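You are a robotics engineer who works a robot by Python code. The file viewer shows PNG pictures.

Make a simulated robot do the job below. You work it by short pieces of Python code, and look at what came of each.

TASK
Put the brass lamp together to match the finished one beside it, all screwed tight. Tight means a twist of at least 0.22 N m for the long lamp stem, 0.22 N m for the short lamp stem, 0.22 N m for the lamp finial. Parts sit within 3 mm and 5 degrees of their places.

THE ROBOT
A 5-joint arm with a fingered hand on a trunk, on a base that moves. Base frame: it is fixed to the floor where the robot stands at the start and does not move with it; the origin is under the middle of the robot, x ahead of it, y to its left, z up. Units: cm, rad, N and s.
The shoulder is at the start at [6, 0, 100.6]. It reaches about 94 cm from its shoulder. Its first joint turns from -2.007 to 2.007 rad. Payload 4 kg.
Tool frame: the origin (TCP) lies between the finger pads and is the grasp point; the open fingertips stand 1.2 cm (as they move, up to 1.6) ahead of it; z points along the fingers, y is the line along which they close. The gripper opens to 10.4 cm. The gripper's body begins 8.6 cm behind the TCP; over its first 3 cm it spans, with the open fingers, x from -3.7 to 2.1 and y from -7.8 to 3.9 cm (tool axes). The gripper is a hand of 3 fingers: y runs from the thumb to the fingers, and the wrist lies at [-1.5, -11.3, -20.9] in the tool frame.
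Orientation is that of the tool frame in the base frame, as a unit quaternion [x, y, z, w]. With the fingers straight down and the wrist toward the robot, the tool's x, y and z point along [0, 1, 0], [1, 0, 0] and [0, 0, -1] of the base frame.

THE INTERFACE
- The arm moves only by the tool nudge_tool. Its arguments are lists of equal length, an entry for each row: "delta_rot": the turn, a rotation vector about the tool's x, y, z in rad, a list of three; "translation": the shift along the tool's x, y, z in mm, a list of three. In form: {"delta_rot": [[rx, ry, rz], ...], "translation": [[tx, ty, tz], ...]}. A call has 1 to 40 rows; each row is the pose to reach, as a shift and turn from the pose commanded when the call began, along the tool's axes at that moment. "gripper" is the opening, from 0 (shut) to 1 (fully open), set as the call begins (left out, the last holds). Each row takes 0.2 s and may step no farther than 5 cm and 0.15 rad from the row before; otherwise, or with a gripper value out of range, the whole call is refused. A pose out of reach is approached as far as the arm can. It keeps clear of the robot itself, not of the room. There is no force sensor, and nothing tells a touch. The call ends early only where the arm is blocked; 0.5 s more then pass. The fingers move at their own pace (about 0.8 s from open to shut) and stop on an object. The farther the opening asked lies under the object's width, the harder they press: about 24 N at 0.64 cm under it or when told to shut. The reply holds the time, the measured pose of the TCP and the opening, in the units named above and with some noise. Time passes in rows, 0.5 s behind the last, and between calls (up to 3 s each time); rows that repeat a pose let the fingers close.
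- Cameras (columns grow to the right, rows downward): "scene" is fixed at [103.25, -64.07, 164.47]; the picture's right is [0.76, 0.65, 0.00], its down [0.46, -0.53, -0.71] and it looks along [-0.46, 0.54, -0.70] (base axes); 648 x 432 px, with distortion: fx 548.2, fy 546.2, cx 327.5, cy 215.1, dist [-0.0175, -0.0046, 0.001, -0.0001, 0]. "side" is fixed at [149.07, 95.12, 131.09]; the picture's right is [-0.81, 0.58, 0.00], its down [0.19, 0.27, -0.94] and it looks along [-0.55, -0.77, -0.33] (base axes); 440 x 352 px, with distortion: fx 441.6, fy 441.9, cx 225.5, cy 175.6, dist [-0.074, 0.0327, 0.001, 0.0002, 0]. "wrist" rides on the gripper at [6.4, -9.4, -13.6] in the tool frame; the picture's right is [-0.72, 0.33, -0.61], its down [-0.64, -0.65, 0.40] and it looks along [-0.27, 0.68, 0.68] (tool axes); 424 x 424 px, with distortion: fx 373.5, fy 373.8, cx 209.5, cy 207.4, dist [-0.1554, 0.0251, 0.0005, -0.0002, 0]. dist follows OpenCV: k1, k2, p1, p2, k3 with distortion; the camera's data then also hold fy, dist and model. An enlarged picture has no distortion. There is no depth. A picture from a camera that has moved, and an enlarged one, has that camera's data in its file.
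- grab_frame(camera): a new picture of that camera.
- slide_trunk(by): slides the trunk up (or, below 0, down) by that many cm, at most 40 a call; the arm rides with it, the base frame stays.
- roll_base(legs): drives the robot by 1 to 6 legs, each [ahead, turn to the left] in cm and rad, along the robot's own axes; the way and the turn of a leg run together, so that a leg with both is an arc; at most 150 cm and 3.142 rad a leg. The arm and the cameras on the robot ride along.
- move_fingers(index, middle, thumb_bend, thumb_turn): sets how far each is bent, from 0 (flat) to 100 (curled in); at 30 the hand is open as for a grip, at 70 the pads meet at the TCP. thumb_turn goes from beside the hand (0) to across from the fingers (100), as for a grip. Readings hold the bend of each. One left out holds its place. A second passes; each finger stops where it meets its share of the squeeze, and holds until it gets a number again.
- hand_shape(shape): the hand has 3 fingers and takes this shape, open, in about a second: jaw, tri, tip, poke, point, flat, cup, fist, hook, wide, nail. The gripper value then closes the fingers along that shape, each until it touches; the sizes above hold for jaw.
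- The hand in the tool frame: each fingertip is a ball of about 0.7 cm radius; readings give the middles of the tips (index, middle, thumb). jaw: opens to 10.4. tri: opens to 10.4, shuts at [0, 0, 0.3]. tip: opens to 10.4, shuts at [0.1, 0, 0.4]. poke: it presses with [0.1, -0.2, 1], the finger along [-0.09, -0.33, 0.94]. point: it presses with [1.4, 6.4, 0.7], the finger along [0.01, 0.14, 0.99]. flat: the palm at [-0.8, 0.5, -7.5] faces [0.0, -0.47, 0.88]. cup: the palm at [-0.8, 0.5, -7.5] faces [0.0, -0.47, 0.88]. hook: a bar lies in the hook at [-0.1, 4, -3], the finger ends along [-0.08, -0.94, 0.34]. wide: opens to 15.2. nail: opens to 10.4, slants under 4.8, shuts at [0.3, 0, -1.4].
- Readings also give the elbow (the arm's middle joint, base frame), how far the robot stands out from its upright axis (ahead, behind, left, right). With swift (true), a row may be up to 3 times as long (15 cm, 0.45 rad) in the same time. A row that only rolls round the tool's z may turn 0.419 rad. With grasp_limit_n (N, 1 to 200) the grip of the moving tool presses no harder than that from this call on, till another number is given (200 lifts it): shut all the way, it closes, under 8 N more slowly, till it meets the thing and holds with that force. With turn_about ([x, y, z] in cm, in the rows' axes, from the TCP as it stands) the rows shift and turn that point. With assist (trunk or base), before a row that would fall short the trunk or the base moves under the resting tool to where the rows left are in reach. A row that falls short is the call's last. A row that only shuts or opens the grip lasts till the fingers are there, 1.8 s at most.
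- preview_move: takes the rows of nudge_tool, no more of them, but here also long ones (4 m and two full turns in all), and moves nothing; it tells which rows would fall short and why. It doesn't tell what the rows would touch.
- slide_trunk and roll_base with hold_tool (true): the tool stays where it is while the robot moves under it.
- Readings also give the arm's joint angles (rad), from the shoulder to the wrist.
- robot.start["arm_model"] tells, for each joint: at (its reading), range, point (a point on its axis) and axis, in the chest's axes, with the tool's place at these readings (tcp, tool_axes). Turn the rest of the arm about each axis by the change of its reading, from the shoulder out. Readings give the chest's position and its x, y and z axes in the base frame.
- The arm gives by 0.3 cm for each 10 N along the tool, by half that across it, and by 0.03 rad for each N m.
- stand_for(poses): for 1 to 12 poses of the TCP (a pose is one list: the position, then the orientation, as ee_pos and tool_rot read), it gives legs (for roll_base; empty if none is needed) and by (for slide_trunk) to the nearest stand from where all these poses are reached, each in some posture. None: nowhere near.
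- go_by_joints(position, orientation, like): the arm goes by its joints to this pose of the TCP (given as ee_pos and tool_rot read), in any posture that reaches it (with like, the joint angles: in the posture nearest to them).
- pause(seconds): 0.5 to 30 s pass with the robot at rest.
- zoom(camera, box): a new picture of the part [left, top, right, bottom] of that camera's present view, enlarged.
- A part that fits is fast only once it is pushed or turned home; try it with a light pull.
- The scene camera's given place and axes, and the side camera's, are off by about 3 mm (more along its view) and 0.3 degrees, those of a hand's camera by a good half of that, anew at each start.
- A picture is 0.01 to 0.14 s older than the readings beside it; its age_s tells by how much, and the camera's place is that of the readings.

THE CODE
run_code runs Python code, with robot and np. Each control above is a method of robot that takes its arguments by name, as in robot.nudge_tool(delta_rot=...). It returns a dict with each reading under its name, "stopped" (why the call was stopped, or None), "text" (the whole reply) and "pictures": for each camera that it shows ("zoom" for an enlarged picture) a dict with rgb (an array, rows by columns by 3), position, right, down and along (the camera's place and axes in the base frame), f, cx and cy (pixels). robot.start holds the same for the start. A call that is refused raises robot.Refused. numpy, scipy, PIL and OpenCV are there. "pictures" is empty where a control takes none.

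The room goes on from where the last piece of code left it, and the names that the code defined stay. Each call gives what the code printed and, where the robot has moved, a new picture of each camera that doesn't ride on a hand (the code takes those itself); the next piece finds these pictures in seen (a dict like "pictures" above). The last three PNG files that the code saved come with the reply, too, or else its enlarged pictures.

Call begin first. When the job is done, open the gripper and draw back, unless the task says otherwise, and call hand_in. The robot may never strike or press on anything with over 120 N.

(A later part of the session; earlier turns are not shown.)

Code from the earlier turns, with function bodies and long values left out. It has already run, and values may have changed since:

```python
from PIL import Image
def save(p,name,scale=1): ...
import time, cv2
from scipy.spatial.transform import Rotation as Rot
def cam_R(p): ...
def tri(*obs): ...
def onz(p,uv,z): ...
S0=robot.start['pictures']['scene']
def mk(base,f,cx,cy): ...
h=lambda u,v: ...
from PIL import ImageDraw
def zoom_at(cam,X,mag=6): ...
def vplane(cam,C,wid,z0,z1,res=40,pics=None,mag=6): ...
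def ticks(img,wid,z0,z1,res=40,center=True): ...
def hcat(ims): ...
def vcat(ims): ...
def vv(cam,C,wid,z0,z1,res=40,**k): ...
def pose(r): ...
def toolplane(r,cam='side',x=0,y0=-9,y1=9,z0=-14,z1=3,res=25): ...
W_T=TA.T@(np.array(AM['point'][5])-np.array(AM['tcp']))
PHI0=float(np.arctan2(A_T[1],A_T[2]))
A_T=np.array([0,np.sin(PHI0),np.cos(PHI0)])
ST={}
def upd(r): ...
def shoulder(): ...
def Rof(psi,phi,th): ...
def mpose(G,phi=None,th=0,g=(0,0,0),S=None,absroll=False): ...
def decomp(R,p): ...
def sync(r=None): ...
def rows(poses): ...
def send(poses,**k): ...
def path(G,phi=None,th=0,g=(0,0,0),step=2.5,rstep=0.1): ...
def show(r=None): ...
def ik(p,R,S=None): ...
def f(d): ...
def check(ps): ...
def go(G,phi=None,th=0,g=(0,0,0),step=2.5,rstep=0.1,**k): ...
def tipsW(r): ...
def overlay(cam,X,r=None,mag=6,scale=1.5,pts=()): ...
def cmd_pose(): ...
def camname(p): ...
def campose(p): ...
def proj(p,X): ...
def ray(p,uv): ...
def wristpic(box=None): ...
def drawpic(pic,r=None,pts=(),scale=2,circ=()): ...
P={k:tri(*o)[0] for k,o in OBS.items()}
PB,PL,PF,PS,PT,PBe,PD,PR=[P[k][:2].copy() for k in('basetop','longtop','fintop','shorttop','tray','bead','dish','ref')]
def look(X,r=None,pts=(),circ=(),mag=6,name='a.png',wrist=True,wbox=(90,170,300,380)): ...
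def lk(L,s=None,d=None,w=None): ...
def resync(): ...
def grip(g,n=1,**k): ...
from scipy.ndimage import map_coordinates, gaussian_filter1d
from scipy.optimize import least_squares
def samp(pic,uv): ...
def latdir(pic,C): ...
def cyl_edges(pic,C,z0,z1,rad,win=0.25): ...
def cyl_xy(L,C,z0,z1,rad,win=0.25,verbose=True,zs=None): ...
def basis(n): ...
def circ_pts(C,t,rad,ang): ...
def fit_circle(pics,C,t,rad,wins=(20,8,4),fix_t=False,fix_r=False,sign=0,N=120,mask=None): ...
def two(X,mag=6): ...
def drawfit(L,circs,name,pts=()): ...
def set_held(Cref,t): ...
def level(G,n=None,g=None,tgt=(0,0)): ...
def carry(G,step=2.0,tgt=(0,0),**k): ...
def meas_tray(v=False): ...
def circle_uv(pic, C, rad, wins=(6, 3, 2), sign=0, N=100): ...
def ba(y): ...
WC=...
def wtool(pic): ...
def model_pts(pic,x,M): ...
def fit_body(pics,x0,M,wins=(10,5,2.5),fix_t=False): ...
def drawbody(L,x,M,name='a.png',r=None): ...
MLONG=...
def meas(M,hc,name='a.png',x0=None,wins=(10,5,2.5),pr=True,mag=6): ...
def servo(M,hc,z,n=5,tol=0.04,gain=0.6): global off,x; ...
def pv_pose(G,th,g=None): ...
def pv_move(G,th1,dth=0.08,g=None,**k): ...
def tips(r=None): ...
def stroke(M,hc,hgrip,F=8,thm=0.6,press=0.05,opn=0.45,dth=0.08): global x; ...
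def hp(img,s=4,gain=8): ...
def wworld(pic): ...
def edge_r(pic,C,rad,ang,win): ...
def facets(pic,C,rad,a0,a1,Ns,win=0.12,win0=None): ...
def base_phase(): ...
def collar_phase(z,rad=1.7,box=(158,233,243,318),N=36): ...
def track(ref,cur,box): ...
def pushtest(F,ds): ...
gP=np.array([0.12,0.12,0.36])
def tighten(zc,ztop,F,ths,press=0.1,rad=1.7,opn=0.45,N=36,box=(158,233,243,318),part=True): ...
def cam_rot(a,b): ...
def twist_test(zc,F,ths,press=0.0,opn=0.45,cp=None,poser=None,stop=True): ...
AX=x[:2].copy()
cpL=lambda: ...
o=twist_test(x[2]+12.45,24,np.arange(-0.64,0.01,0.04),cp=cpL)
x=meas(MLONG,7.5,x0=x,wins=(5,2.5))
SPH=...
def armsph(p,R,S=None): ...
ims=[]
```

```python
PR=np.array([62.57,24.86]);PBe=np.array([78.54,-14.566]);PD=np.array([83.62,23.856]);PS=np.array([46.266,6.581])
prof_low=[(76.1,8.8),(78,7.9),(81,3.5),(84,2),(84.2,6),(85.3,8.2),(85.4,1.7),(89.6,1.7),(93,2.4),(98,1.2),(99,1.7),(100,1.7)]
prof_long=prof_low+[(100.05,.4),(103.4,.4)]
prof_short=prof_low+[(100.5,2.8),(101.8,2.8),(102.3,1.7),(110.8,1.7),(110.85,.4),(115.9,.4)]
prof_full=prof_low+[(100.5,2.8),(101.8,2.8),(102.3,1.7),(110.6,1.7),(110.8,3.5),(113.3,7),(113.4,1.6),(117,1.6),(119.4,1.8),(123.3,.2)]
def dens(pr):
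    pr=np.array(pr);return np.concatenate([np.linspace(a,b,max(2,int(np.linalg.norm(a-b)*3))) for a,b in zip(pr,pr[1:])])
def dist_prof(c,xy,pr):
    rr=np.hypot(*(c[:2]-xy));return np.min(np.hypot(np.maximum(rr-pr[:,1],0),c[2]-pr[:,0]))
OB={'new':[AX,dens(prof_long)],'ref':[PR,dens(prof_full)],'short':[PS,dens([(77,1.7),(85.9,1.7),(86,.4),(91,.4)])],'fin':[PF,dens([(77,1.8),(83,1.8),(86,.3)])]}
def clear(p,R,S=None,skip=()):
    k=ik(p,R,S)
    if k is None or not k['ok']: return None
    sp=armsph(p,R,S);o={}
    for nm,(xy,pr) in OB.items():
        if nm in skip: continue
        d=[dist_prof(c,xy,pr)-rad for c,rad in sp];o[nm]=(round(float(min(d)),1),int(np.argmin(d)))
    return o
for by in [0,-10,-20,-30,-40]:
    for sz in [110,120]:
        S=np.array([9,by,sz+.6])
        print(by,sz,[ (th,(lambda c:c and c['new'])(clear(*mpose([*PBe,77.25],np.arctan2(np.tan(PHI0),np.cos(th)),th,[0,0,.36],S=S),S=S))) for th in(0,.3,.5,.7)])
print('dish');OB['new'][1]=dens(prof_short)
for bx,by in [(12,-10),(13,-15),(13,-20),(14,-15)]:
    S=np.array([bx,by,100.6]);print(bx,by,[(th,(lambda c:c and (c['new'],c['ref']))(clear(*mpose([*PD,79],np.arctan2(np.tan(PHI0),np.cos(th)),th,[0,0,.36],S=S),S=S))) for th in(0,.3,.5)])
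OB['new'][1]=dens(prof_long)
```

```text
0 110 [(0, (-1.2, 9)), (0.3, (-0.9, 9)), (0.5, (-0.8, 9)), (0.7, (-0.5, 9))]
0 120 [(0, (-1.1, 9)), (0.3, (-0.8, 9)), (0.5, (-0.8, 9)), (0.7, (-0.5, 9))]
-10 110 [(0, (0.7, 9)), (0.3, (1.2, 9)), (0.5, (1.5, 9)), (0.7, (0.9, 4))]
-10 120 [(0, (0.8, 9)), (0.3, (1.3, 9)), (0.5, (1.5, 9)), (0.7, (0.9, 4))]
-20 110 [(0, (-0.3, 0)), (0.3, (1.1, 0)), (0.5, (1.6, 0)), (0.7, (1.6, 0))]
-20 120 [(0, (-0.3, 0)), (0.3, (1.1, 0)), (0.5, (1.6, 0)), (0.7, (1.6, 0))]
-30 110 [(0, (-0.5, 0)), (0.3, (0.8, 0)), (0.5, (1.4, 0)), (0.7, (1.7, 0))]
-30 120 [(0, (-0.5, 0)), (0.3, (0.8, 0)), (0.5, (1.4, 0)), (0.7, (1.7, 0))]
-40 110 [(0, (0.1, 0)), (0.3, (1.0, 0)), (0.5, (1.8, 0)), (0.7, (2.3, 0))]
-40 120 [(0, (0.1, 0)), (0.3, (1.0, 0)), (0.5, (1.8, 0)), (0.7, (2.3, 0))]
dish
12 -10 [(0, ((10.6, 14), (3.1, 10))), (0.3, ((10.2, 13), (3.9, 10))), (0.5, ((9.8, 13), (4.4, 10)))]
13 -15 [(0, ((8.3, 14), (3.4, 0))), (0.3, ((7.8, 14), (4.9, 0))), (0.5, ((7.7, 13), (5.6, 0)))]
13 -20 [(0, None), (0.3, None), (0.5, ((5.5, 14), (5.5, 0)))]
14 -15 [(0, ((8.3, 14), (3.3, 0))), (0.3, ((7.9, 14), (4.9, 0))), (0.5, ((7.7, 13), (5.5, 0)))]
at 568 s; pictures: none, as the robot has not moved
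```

```python
for nm,uv,z in[('desk leg1',(70,250),0),('desk leg2',(78,228),0),('desk corner',(62,58),76),('tbl legs',(330,97),0),('tbl legs2',(270,55),0),('leg3',(415,52),0)]: print(nm,onz(S0,uv,z))
for by in (-13,-15,-17):
  for sz in(104,110):
    S=np.array([13,by,sz+.6]);print(by,sz,[ (th,(lambda c:c and c)(clear(*mpose([*PBe,77.35],np.arctan2(np.tan(PHI0),np.cos(th)),th,[0,0,.36],S=S),S=S))) for th in(.5,)])
X,Y=np.meshgrid(np.arange(-110,50,.2),np.arange(70,-90,-.2))
Pp=np.stack([X,Y,np.full_like(X,0)],-1);sc0=seen['scene']
uv=proj(sc0,Pp.reshape(-1,3)).reshape(X.shape+(2,)).astype(np.float32)
im=Image.fromarray(cv2.remap(sc0['rgb'],uv[...,0],uv[...,1],cv2.INTER_CUBIC));d=ImageDraw.Draw(im)
for xx in range(-100,50,20):
    for yy in range(-80,70,20):
        u=(xx+110)*5;v=(70-yy)*5;d.text((u+2,v),f'{xx},{yy}',fill=(0,255,255));d.rectangle([u-1,v-1,u+1,v+1],fill=(255,0,0))
im.save('a.png')
```

```text
desk leg1 [-72.482 -21.167   0.   ]
desk leg2 [-81.185 -12.286   0.   ]
desk corner [-70.735   2.819  76.   ]
tbl legs [-65.993 132.588   0.   ]
tbl legs2 [-124.584  144.591    0.   ]
leg3 [-59.339 204.998   0.   ]
-13 104 [(0.5, {'new': (2.1, 9), 'ref': (24.3, 0), 'short': (23.5, 11), 'fin': (21.1, 10)})]
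-13 110 [(0.5, {'new': (2.1, 9), 'ref': (24.3, 0), 'short': (24.0, 10), 'fin': (21.5, 9)})]
-15 104 [(0.5, {'new': (2.0, 0), 'ref': (24.5, 0), 'short': (24.0, 11), 'fin': (21.5, 10)})]
-15 110 [(0.5, {'new': (2.0, 0), 'ref': (24.5, 0), 'short': (24.4, 10), 'fin': (21.8, 9)})]
-17 104 [(0.5, {'new': (1.8, 0), 'ref': (24.7, 0), 'short': (24.5, 10), 'fin': (21.8, 10)})]
-17 110 [(0.5, {'new': (1.8, 0), 'ref': (24.7, 0), 'short': (24.6, 0), 'fin': (22.1, 9)})]
at 568 s; pictures: a.png
```

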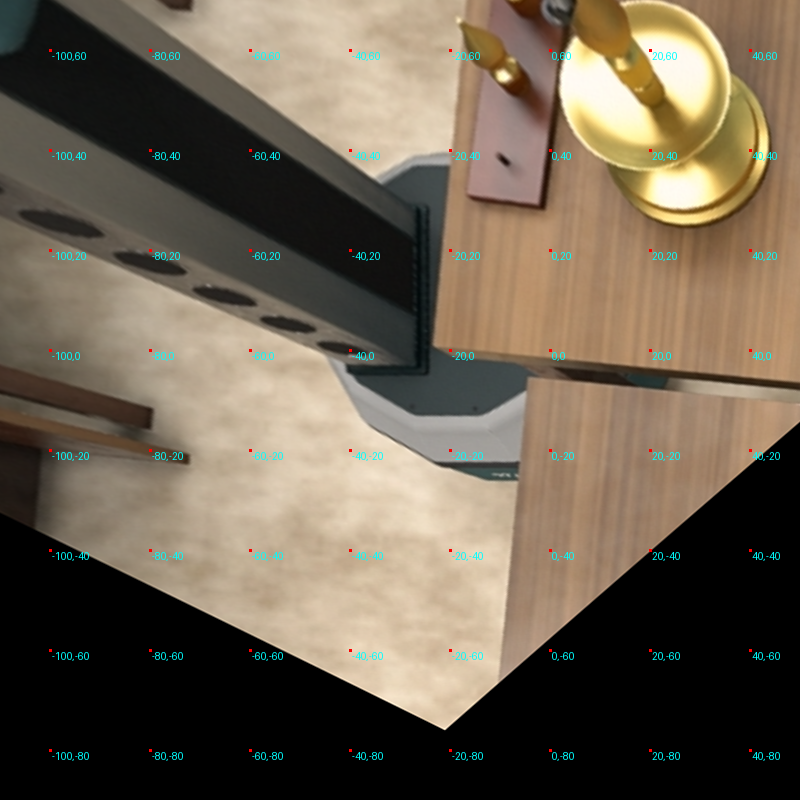

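```python
r=go([62,-16,118],step=2);r=go([47,-6,118],step=2);show()
r=upd(robot.roll_base(legs=[[0,-1.5],[14,0],[0,1.5]]));print(r['stopped'],r['robot x, y, heading'],r['chest position'],r['stands out'])
resync()
```

```text
t 571.8 ee [ 46.88  -6.02 117.85] err [-0.12 -0.02 -0.15] roterr [ 0.001 -0.007  0.   ] toolz [ 0.007  0.001 -1.   ] open 4.56 tips [[0.92, 3.13, 0.51], [-0.96, 3.08, 0.42], [0.02, -3.16, 0.32]] q [0.178, -0.234, 0.0, 2.072, 0.0, 0.651, 0.002] chest [-1.0, 0.11, 110.69]
None [-0.41, -14.0, 0.013] [-0.24, -13.96, 110.56] [54.4, 28.6, 32.6, 32.6]
resync [ 47.898 -19.358 117.815] [-0.068 -0.082  0.165] [-0.165  0.648  0.003  0.   ]
at 581 s; pictures: scene, side
```

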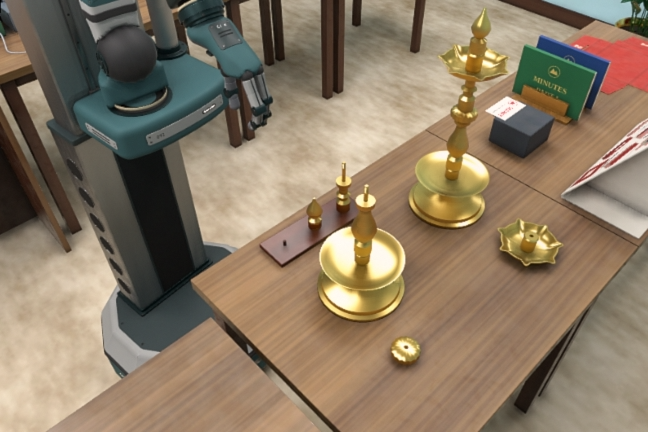

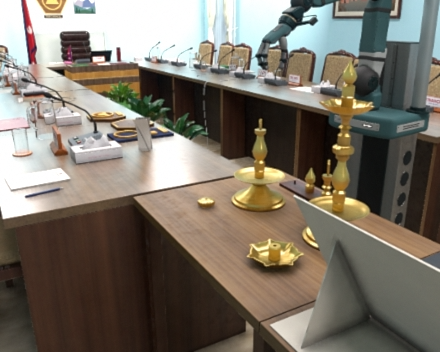

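```python
def minclear(ps,skip=()):
    m={}
    for p,R in ps[::2]+ps[-1:]:
        c=clear(p,R,skip=skip)
        if c is None: raise RuntimeError(f'unreachable {p}')
        for k,v in c.items(): m[k]=min(m.get(k,(99,0)),v)
    return m
def sgo(G,phi=None,th=0,g=(0,0,0),step=2.0,need=1.0,skip=(),**k):
    ps=path(G,phi,th,g,step);check(ps);m=minclear(ps,skip);print('clear',m)
    if min(v[0] for v in m.values())<need: raise RuntimeError('too close')
    return send(ps,**k)
pvphi=lambda th:np.arctan2(np.tan(PHI0),np.cos(th))
gB=np.array([0.0,0.1,0.36])
sgo([*PBe,114],pvphi(.5),.5,gB,gripper=0.72);r=sgo([*PBe,92],pvphi(.5),.5,gB,step=1.5);resync()
r=sgo([*PBe,83],pvphi(.5),.5,gB,step=0.8);show()
L=look([*PBe,80],r,[[*PBe,78.31]],wbox=(50,180,290,420))
```

```text
clear {'new': (18.3, 8), 'ref': (29.2, 0), 'short': (38.8, 8), 'fin': (39.2, 8)}
clear {'new': (5.7, 0), 'ref': (24.1, 0), 'short': (29.8, 0), 'fin': (30.2, 10)}
resync [ 78.33  -14.641  92.331] [-0.06   0.051  0.129] [-0.052  0.709  0.5   -0.   ]
clear {'new': (2.5, 0), 'ref': (24.7, 0), 'short': (25.5, 10), 'fin': (24.0, 10)}
t 591.3 ee [ 78.31 -14.66  83.36] err [-0.091 -0.036  0.018] roterr [-0.003  0.002  0.004] toolz [ 0.131  0.28  -0.951] open 7.68 tips [[0.88, 4.52, 0.41], [-0.87, 4.46, 0.45], [0.02, -4.5, 0.3]] q [0.063, 1.035, 0.0, 1.304, 0.0, 0.098, 0.496] chest [-0.22, -13.97, 110.56]
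at 591 s; pictures: scene, side, a.png, w.png
```

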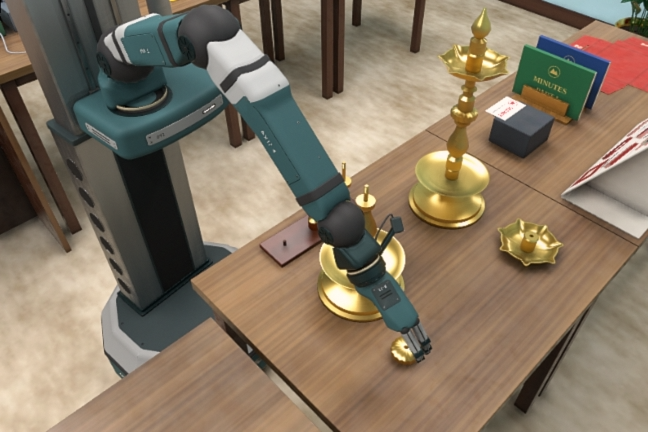

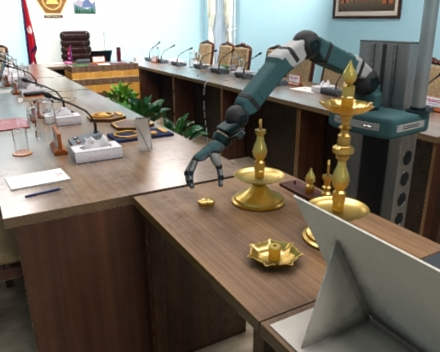

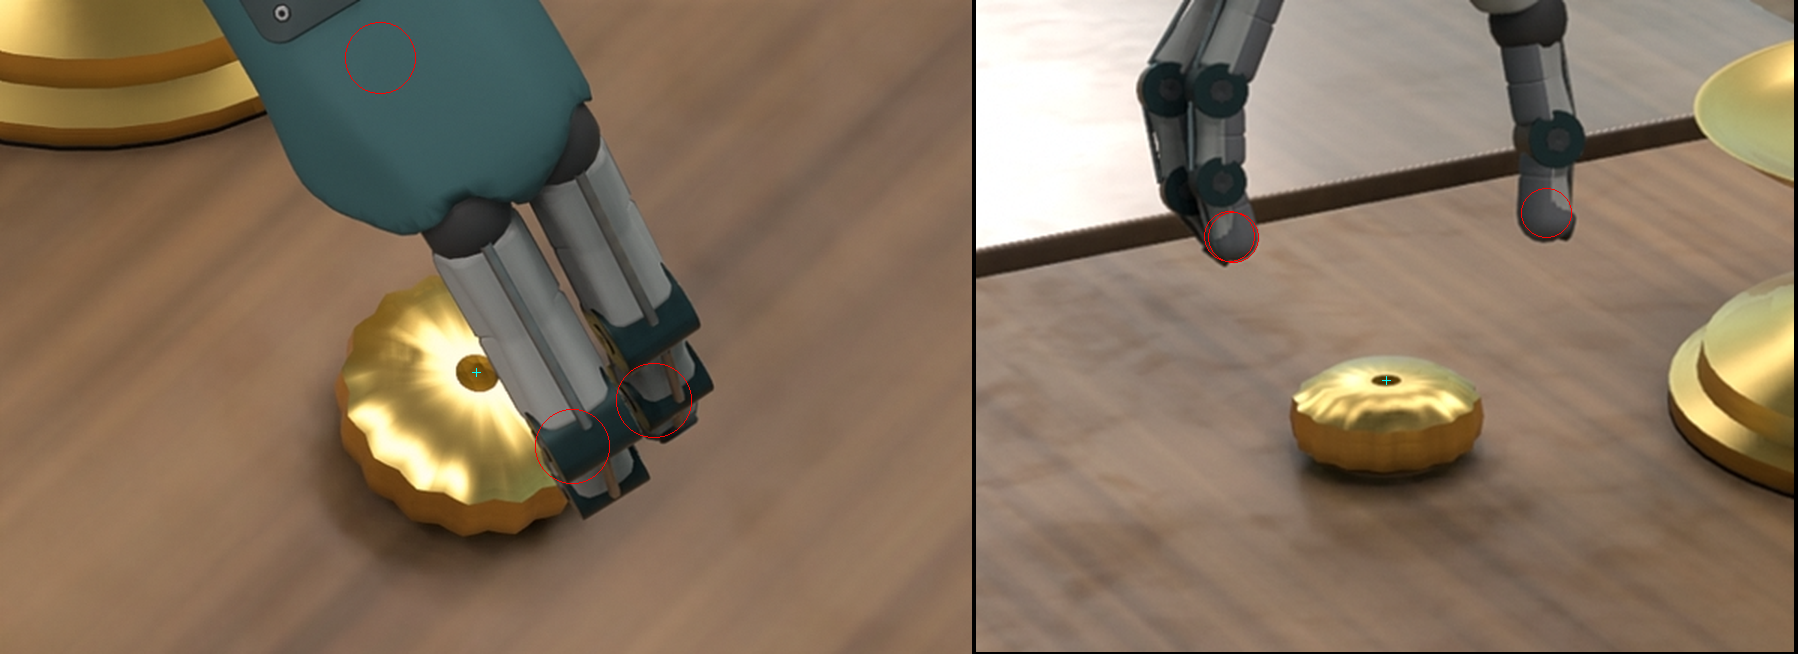

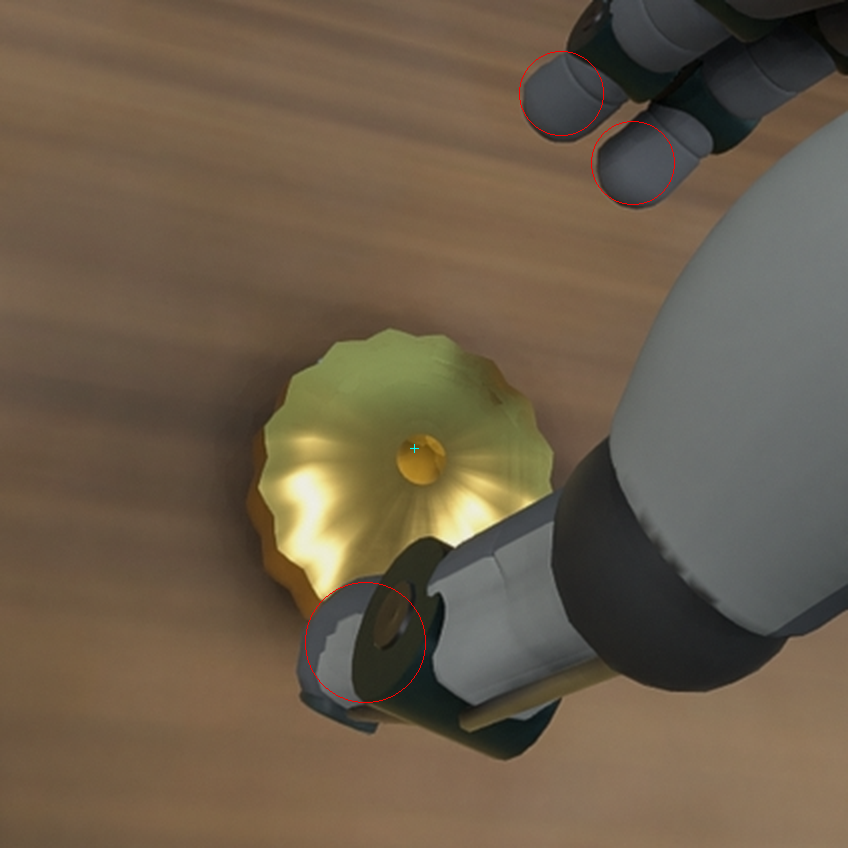

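```python
gB=np.array([0.05,0.12,0.36])
for z in(80.5,78.6,77.45):
    r=sgo([*PBe,z],pvphi(.5),.5,gB,step=0.4)
show();print(tipsW(r))
L=look([*PBe,78],r,[[*PBe,78.31]],wbox=(70,170,310,410))
hcat([drawpic(zoom_at(c,[68,-10,92],3),scale=s) for c,s in(('scene',1.3),('side',1.6))]).save('b.png')
```

```text
clear {'new': (2.5, 0), 'ref': (25.6, 0), 'short': (24.4, 11), 'fin': (22.4, 10)}
clear {'new': (2.2, 0), 'ref': (24.8, 0), 'short': (23.5, 11), 'fin': (21.3, 10)}
clear {'new': (1.9, 0), 'ref': (24.4, 0), 'short': (23.0, 11), 'fin': (20.6, 10)}
t 595.3 ee [ 78.33 -14.65  77.83] err [-0.033  0.009  0.054] roterr [-0.002  0.005  0.005] toolz [ 0.129  0.28  -0.951] open 7.68 tips [[0.88, 4.52, 0.41], [-0.87, 4.46, 0.45], [0.02, -4.5, 0.3]] q [0.063, 1.152, 0.0, 1.251, 0.0, 0.031, 0.496] chest [-0.21, -13.96, 110.56]
[[ 82.83  -15.702  77.697]
 [ 82.07  -17.171  77.119]
 [ 74.305 -12.633  77.565]]
at 595 s; pictures: scene, side, a.png, w.png, b.png
```

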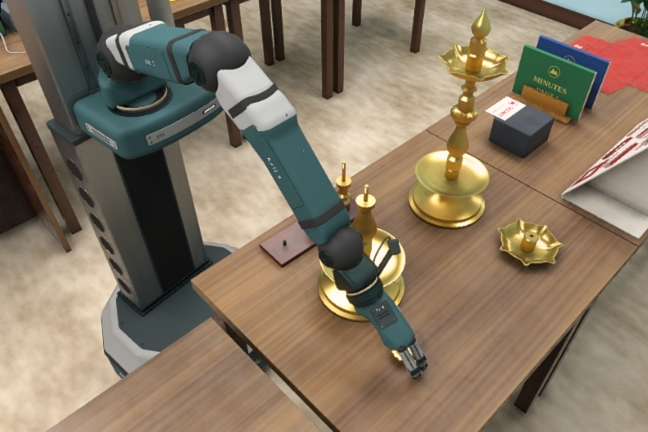

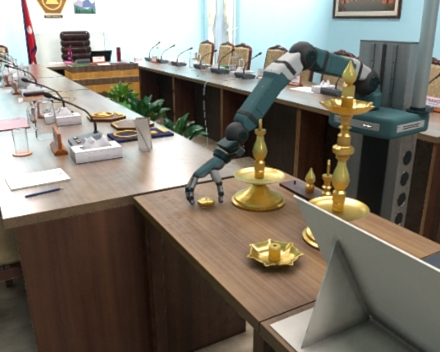

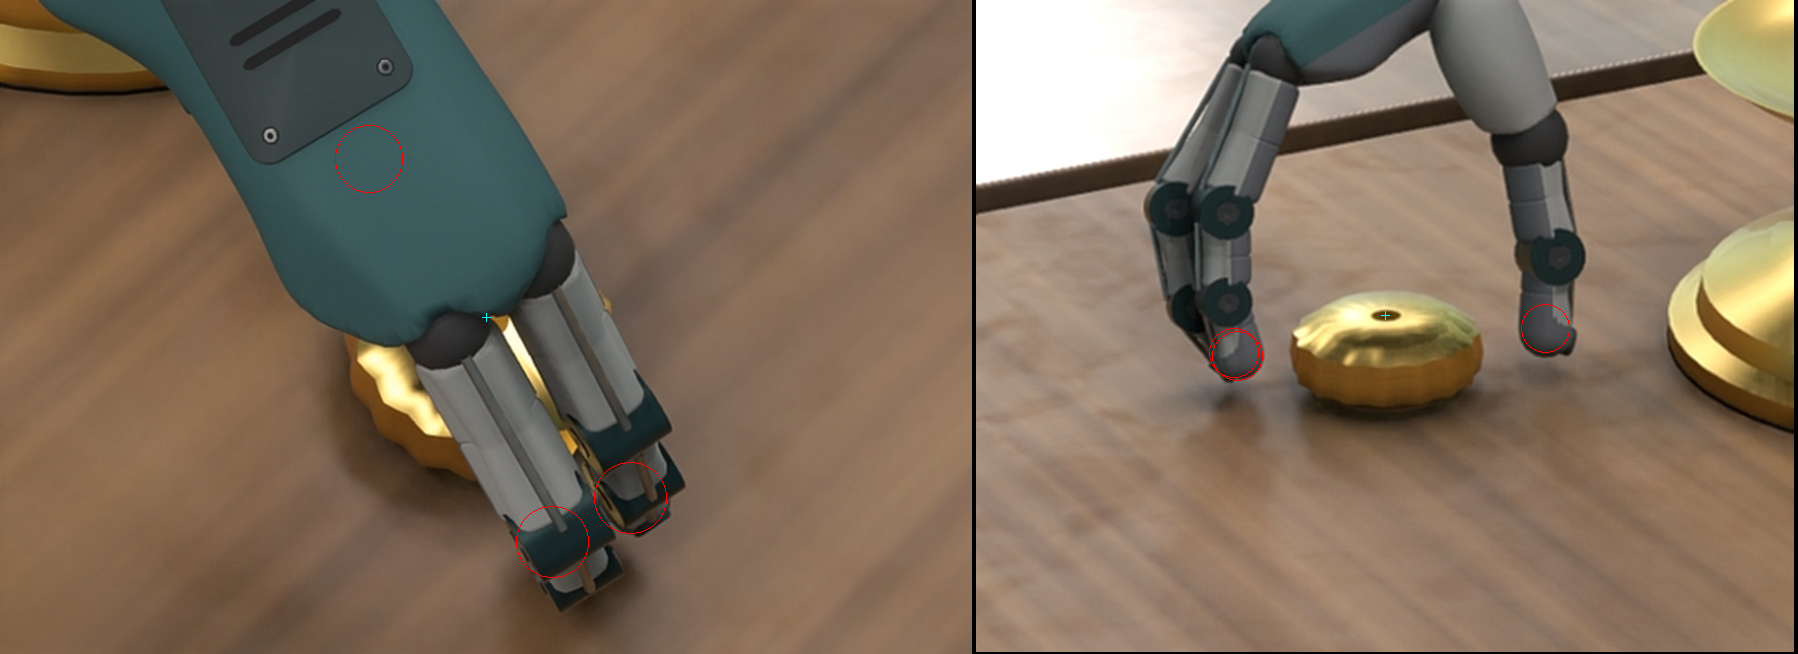

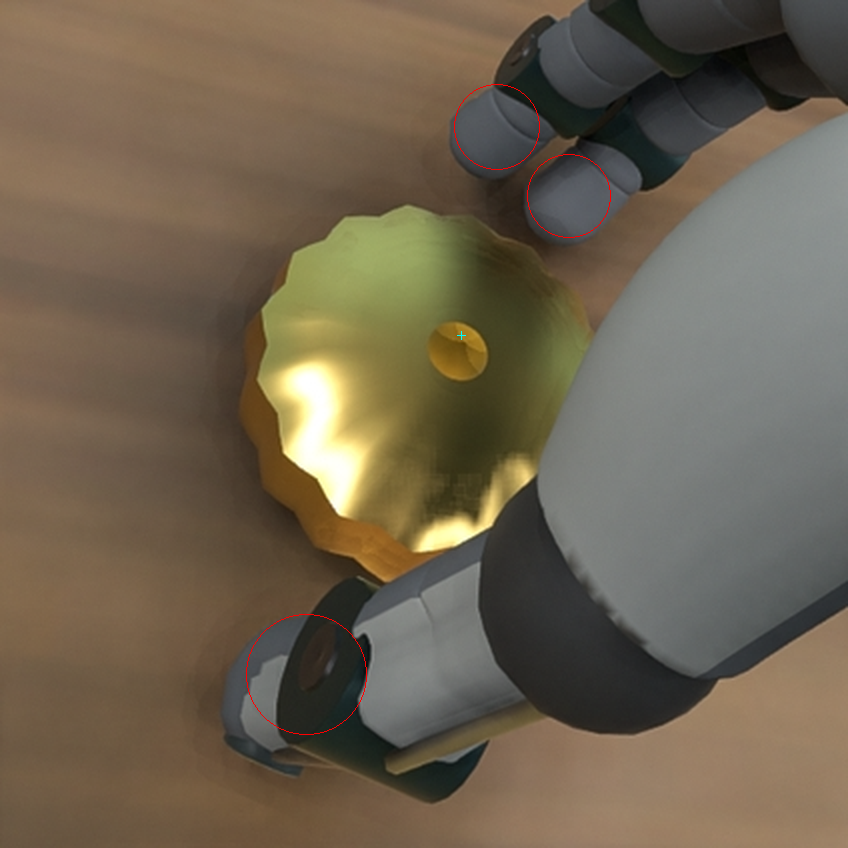

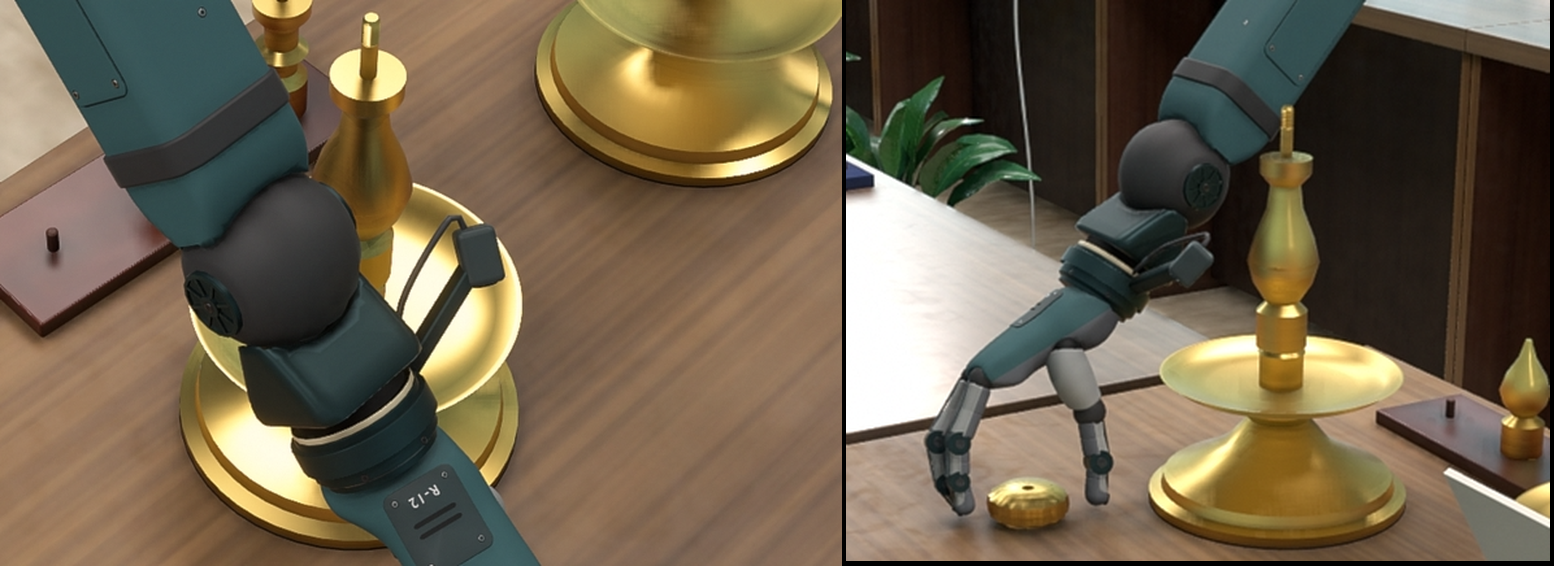

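```python
w0=wtool(wristpic((70,170,310,410)))
r=sgo([*PBe,77.38],pvphi(.5),.5,gB,step=0.4)
r=grip(0.58,3,grasp_limit_n=4);r=grip(0,4,grasp_limit_n=4);show();r=grip(0,2,grasp_limit_n=10);show()
w1=wtool(wristpic((70,170,310,410)));d1=zoom_at('side',[*PBe,78])
r=sgo([*PBe,80.5],pvphi(.5),.5,gB,step=0.4);show()
w2=wtool(wristpic((70,170,310,410)))
hcat([drawpic(w,scale=1.4) for w in(w0,w1,w2)]).save('w.png')
L=look([*PBe,80.5],r,[[*PBe,78.31+3.12]],wrist=False)
hcat([ticks(vplane('side',PBe,8,74,81,70,pics=[d1])[0],8,74,81,70),vv('side',PBe,8,77,84,70)]).save('b.png')
```

```text
clear {'new': (1.9, 0), 'ref': (24.4, 0), 'short': (23.0, 11), 'fin': (20.6, 10)}
t 598.7 ee [ 78.36 -14.62  77.67] err [-0.003  0.039 -0.036] roterr [-0.002  0.005  0.005] toolz [ 0.129  0.28  -0.951] open 4.87 tips [[0.98, 3.09, 0.36], [-0.86, 3.15, 0.32], [-0.01, -3.27, 0.28]] q [0.063, 1.155, 0.0, 1.25, 0.0, 0.031, 0.496] chest [-0.21, -13.97, 110.55]
t 599.3 ee [ 78.36 -14.61  77.7 ] err [-0.003  0.049 -0.006] roterr [-0.003  0.002  0.005] toolz [ 0.131  0.28  -0.951] open 4.71 tips [[0.8, 3.02, 0.45], [-0.94, 3.01, 0.34], [-0.01, -3.22, 0.36]] q [0.063, 1.154, 0.0, 1.251, 0.0, 0.03, 0.496] chest [-0.22, -13.97, 110.56]
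clear {'new': (2.0, 0), 'ref': (24.5, 0), 'short': (23.2, 11), 'fin': (20.8, 10)}
t 601.4 ee [ 78.32 -14.62  80.89] err [-0.043  0.039  0.064] roterr [-0.003  0.002  0.005] toolz [ 0.131  0.28  -0.951] open 4.64 tips [[0.8, 3.02, 0.45], [-0.94, 3.01, 0.34], [-0.01, -3.22, 0.36]] q [0.063, 1.084, 0.0, 1.288, 0.0, 0.063, 0.496] chest [-0.2, -13.97, 110.56]
at 601 s; pictures: scene, side, w.png, a.png, b.png
```

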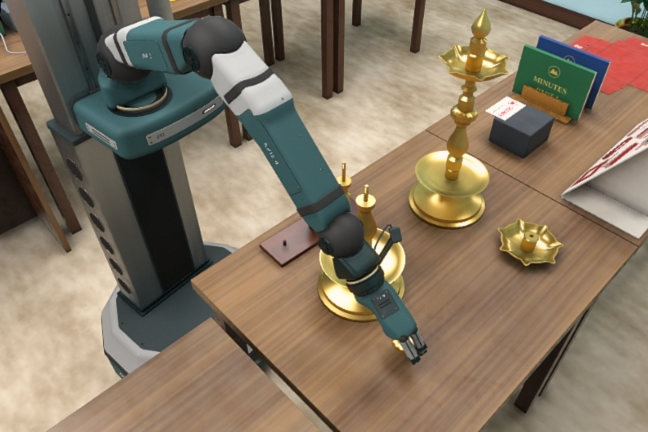

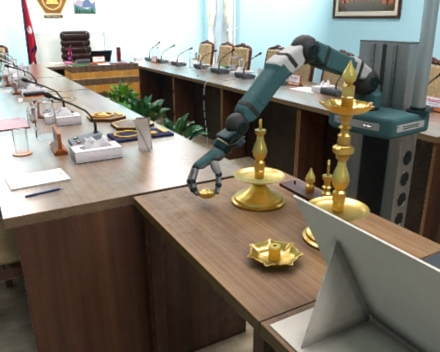

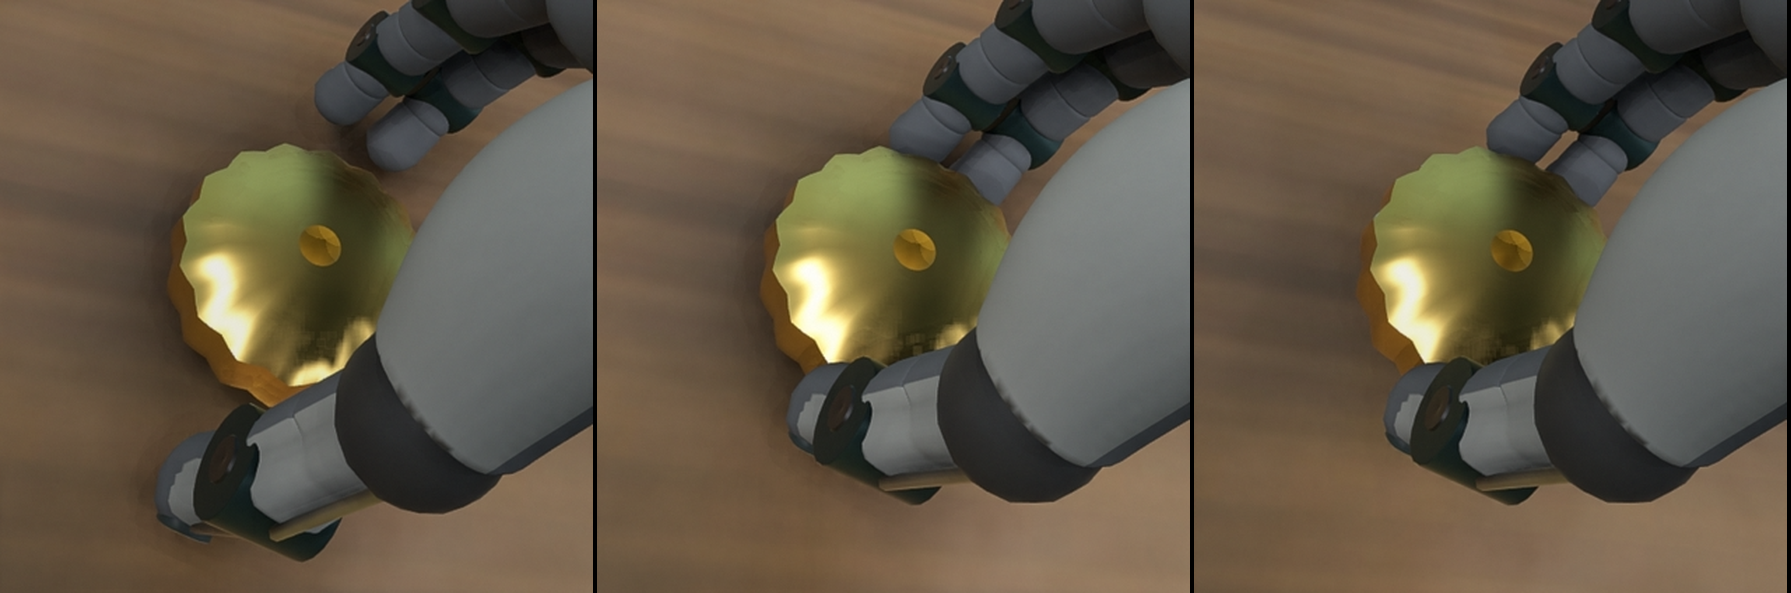

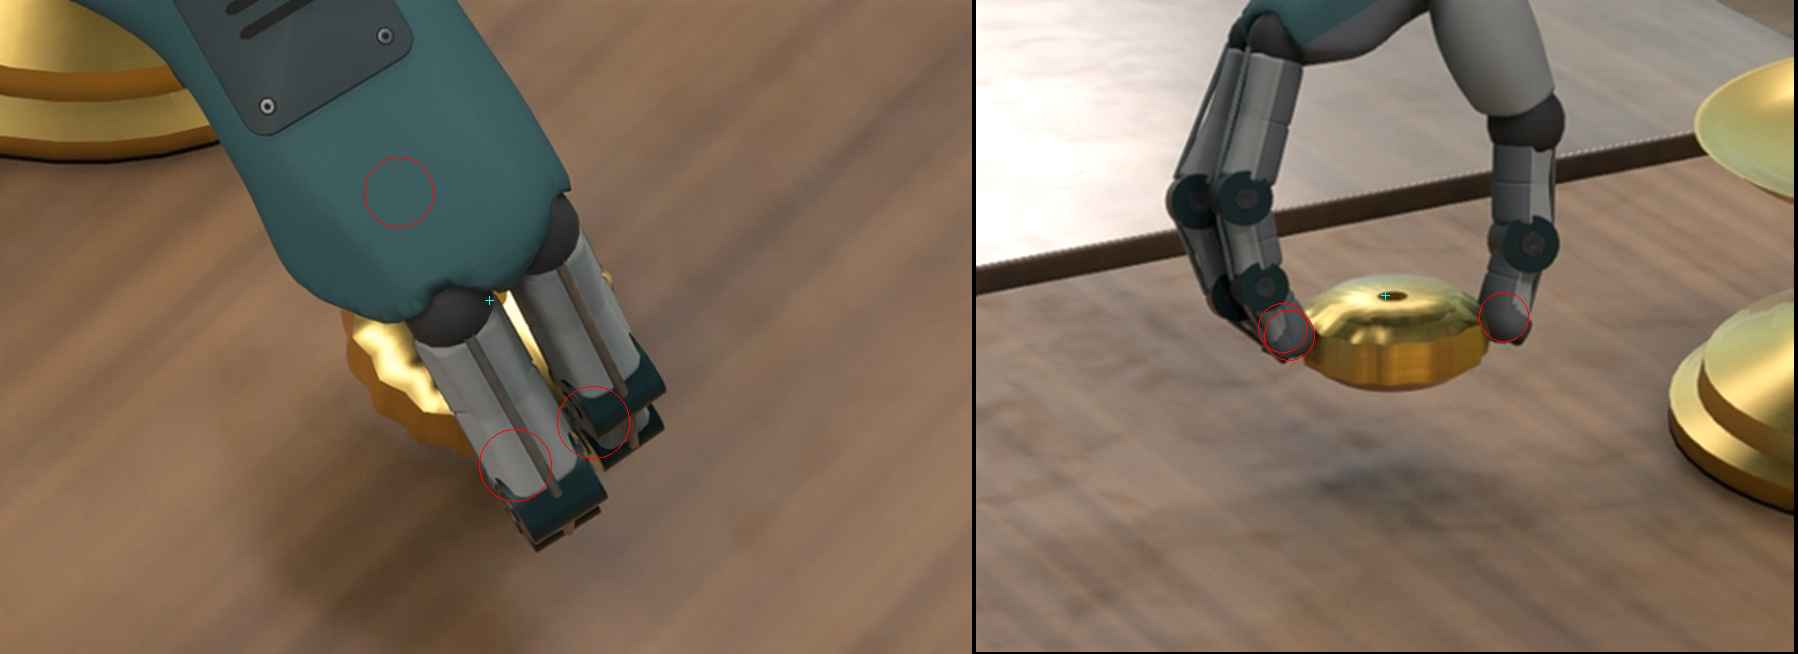

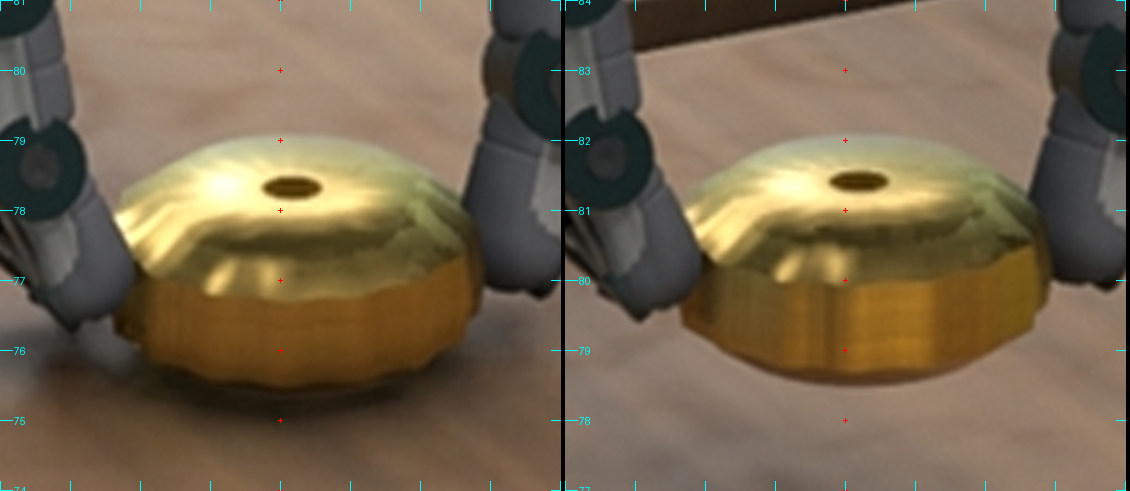

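```python
def wworld_at(pic,p,R):
    q=dict(pic);q['position']=p+R@WC['position']
    for k in('right','down','along'):q[k]=R@WC[k]
    q['cam']='wrist';return q
p0,R0=mpose([*PBe,77.45],pvphi(.5),.5,gB);W0=wworld_at(w0,p0,R0);W2=wworld(w2)
uv0,rr,fr=circle_uv(W0,onz(W0,(228.5,175),78.31),.425,sign=0);C0=onz(W0,uv0,78.31);print(C0,rr,fr)
uv2,rr,fr=circle_uv(W2,onz(W2,(227,179),81.38),.425,sign=0);C2=onz(W2,uv2,81.38);print(C2,rr,fr)
# track corners from the picture on the table to the picture in the grip
g0=cv2.cvtColor(w0['rgb'],cv2.COLOR_RGB2GRAY);g2=cv2.cvtColor(w2['rgb'],cv2.COLOR_RGB2GRAY)
big=lambda w:Image.fromarray(w['rgb'][90:300,105:305]).resize((800,840),Image.BICUBIC)
hcat([big(w0),big(w2)]).save('w.png')
ang=np.radians(np.arange(0,360,1.0));rr,wt=edge_r(W0,[C0[0],C0[1],77.83],2.6,ang,0.25)
print(np.round(rr[20:200:2],2))
```

```text
[ 78.456 -14.543  78.31 ] 0.4394625734822394 1.0
[ 78.33  -14.479  81.38 ] 0.43967151677096583 0.99
[2.56 2.56 2.58 2.62 2.64 2.67 2.7  2.68 2.65 2.63 2.59 2.56 2.55 2.58 2.61 2.64 2.67 2.7  2.69 2.66 2.63 2.6  2.57 2.55 2.58 2.61 2.65 2.67 2.7  2.7  2.66
 2.63 2.61 2.57 2.55 2.57 2.6  2.63 2.65 2.68 2.7  2.67 2.64 2.62 2.58 2.56 2.56 2.59 2.62 2.64 2.67 2.71 2.68 2.65 2.63 2.59 2.56 2.56 2.59 2.62 2.65 2.68
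 2.7  2.68 2.65 2.62 2.59 2.57 2.56 2.58 2.61 2.56 2.66 2.69 2.69 2.66 2.63 2.6  2.57 2.55 2.51 2.47 2.43 2.39 2.38 2.42 2.53 2.42 2.39 2.39]
at 601 s; pictures: w.png
```

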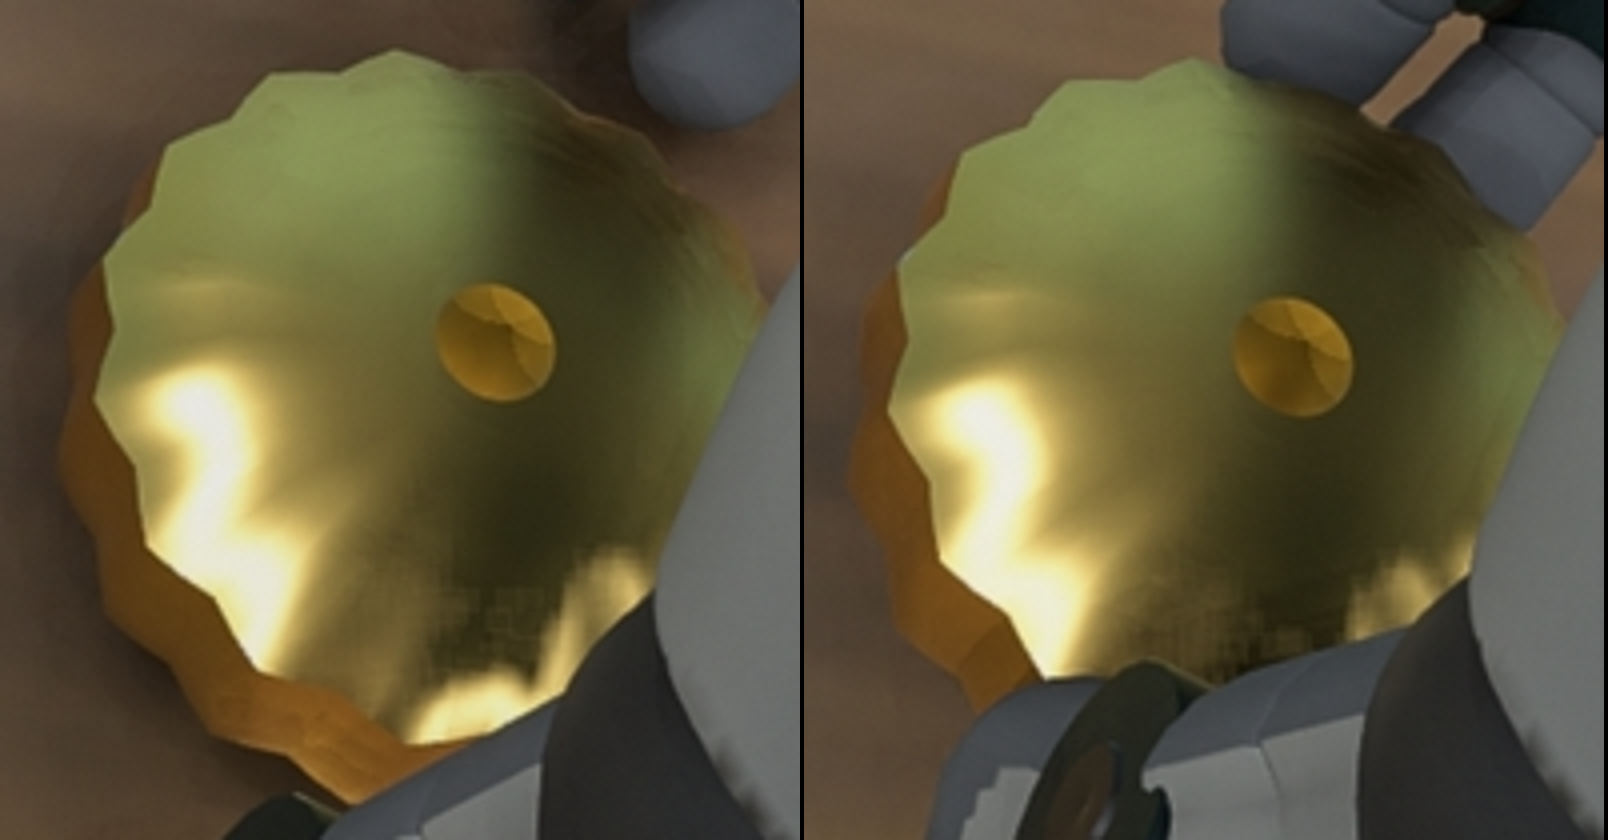

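```python
def flute_ring(z,r0=2.55,r1=2.71,per=3):
    a=np.radians(np.arange(33)*11.25);rr=np.where(np.arange(33)%2==0,r1,r0);V=np.stack([rr*np.cos(a),rr*np.sin(a),np.full(33,z)],1)
    s=(np.arange(per)+1)/(per+1);Pp=(V[:-1,None]+(V[1:]-V[:-1])[:,None]*s[None,:,None]).reshape(-1,3);return Pp,np.repeat(V[1:]-V[:-1],per,0)
def ring(z,rad,n=32):
    a=np.linspace(0,2*np.pi,n,endpoint=False);return np.stack([rad*np.cos(a),rad*np.sin(a),np.full(n,z)],1),np.stack([-np.sin(a),np.cos(a),0*a],1)
def objR(y):
    n=np.array([y[3],y[4],1.]);n/=np.linalg.norm(n);v=np.cross([0,0,1],n)
    return Rot.from_rotvec(v).as_matrix()@Rot.from_rotvec([0,0,y[5]]).as_matrix()
def fit_edges(items,y0,wins=(8,4,2),prior=(0,0,0,0,0,0)):
    """items: (pic,points,tangents) in the object frame"""
    y=np.array(y0,float);y00=y.copy()
    for win in wins:
        obs=[];R=objR(y)
        for pic,Pp,T in items:
            Wp=y[:3]+Pp@R.T;uv=proj(pic,Wp);tg=proj(pic,Wp+.01*T@R.T)-uv;nr=np.stack([tg[:,1],-tg[:,0]],1);nr/=np.linalg.norm(nr,axis=1)[:,None]
            s=np.arange(-win-2,win+2.01,0.25);g=np.linalg.norm(gaussian_filter1d(samp(pic,uv[:,None]+s[None,:,None]*nr[:,None]),3,axis=1,order=1),axis=2)
            g[:,np.abs(s)>win]=0;H,W=pic['rgb'].shape[:2];i=np.clip(g.argmax(1),1,len(s)-2);k=np.arange(len(i));a,b,c=g[k,i-1],g[k,i],g[k,i+1]
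            ss=s[i]+0.25*np.clip(.5*(a-c)/(a-2*b+c-1e-9),-.5,.5)
            ok=(uv[:,0]>win)&(uv[:,0]<W-win)&(uv[:,1]>win)&(uv[:,1]<H-win)&(b>1.0)
            obs.append((pic,Pp[ok],(uv+ss[:,None]*nr)[ok],nr[ok]))
        res=lambda v:np.concatenate([np.sum((proj(pic,v[:3]+Pp@objR(v).T)-q)*nr,1) for pic,Pp,q,nr in obs]+[(v-y00)*np.array(prior)])
        y=least_squares(res,y,loss='cauchy',f_scale=max(.4,win/6),x_scale=[1,1,1,.3,.3,.3]).x
    return y,float(np.mean(np.abs(res(y)[:-6])<.7))
def sel(PT_,yaw,a0,a1):
    Pp,T=PT_;a=(np.degrees(np.arctan2(Pp[:,1],Pp[:,0])+yaw)-a0)%360;m=a<(a1-a0);return Pp[m],T[m]
def drawedges(items,y,name):
    ims=[];seenp=[]
    for pic in [it[0] for it in items]:
        if any(pic is q for q in seenp):continue
        seenp.append(pic);sc=640/pic['rgb'].shape[0];im=drawpic(pic,None,(),sc);d=ImageDraw.Draw(im)
        for pc,Pp,T in items:
            if pc is pic:
                for u,v in (proj(pic,y[:3]+Pp@objR(y).T)+.5)*sc-.5:d.rectangle([u-.5,v-.5,u+.5,v+.5],fill=(0,0,255))
        ims.append(im)
    hcat(ims).save(name)
# object frame of the bead: origin at the bottom of the hole
HB=2.2;TOP=flute_ring(1.72);BOT=flute_ring(0.48);HOLE=ring(HB,.43)
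yw=np.radians(32.6)
itw=lambda W,yaw,dy=0:[(W,*sel(TOP,yaw,22+dy,165+dy)),(W,*HOLE)]
ya,fr=fit_edges(itw(W0,yw),[C0[0],C0[1],76.11,0,0,yw]);print('table, wrist',ya,fr)
yb,fr=fit_edges(itw(W2,yw),[C2[0],C2[1],79.18,0,0,yw]);print('held, wrist',yb,fr)
its=lambda D,S_,yaw,dy=0:[(D,*sel(TOP,yaw,15,115)),(D,*sel(BOT,yaw,15,115)),(D,*HOLE),(S_,*sel(TOP,yaw,-135+dy,-75+dy)),(S_,*sel(BOT,yaw,-135+dy,-75+dy))]
it=its(L['side'],L['scene'],yw);yc,fr=fit_edges(it,[78.41,-14.5,79.2,*(yb[3:5]-ya[3:5]),yb[5]],wins=(4,3,2));print('held, fixed',yc,fr);drawedges(it,yc,'a.png')
```

```text
table, wrist [ 78.433 -14.531  76.161  -0.001   0.003   0.558] 0.9859154929577465
held, wrist [ 78.298 -14.394  79.277  -0.009  -0.023   0.559] 0.9558823529411765
held, fixed [ 78.377 -14.395  79.2    -0.005  -0.029   0.559] 0.7796610169491526
at 601 s; pictures: a.png
```

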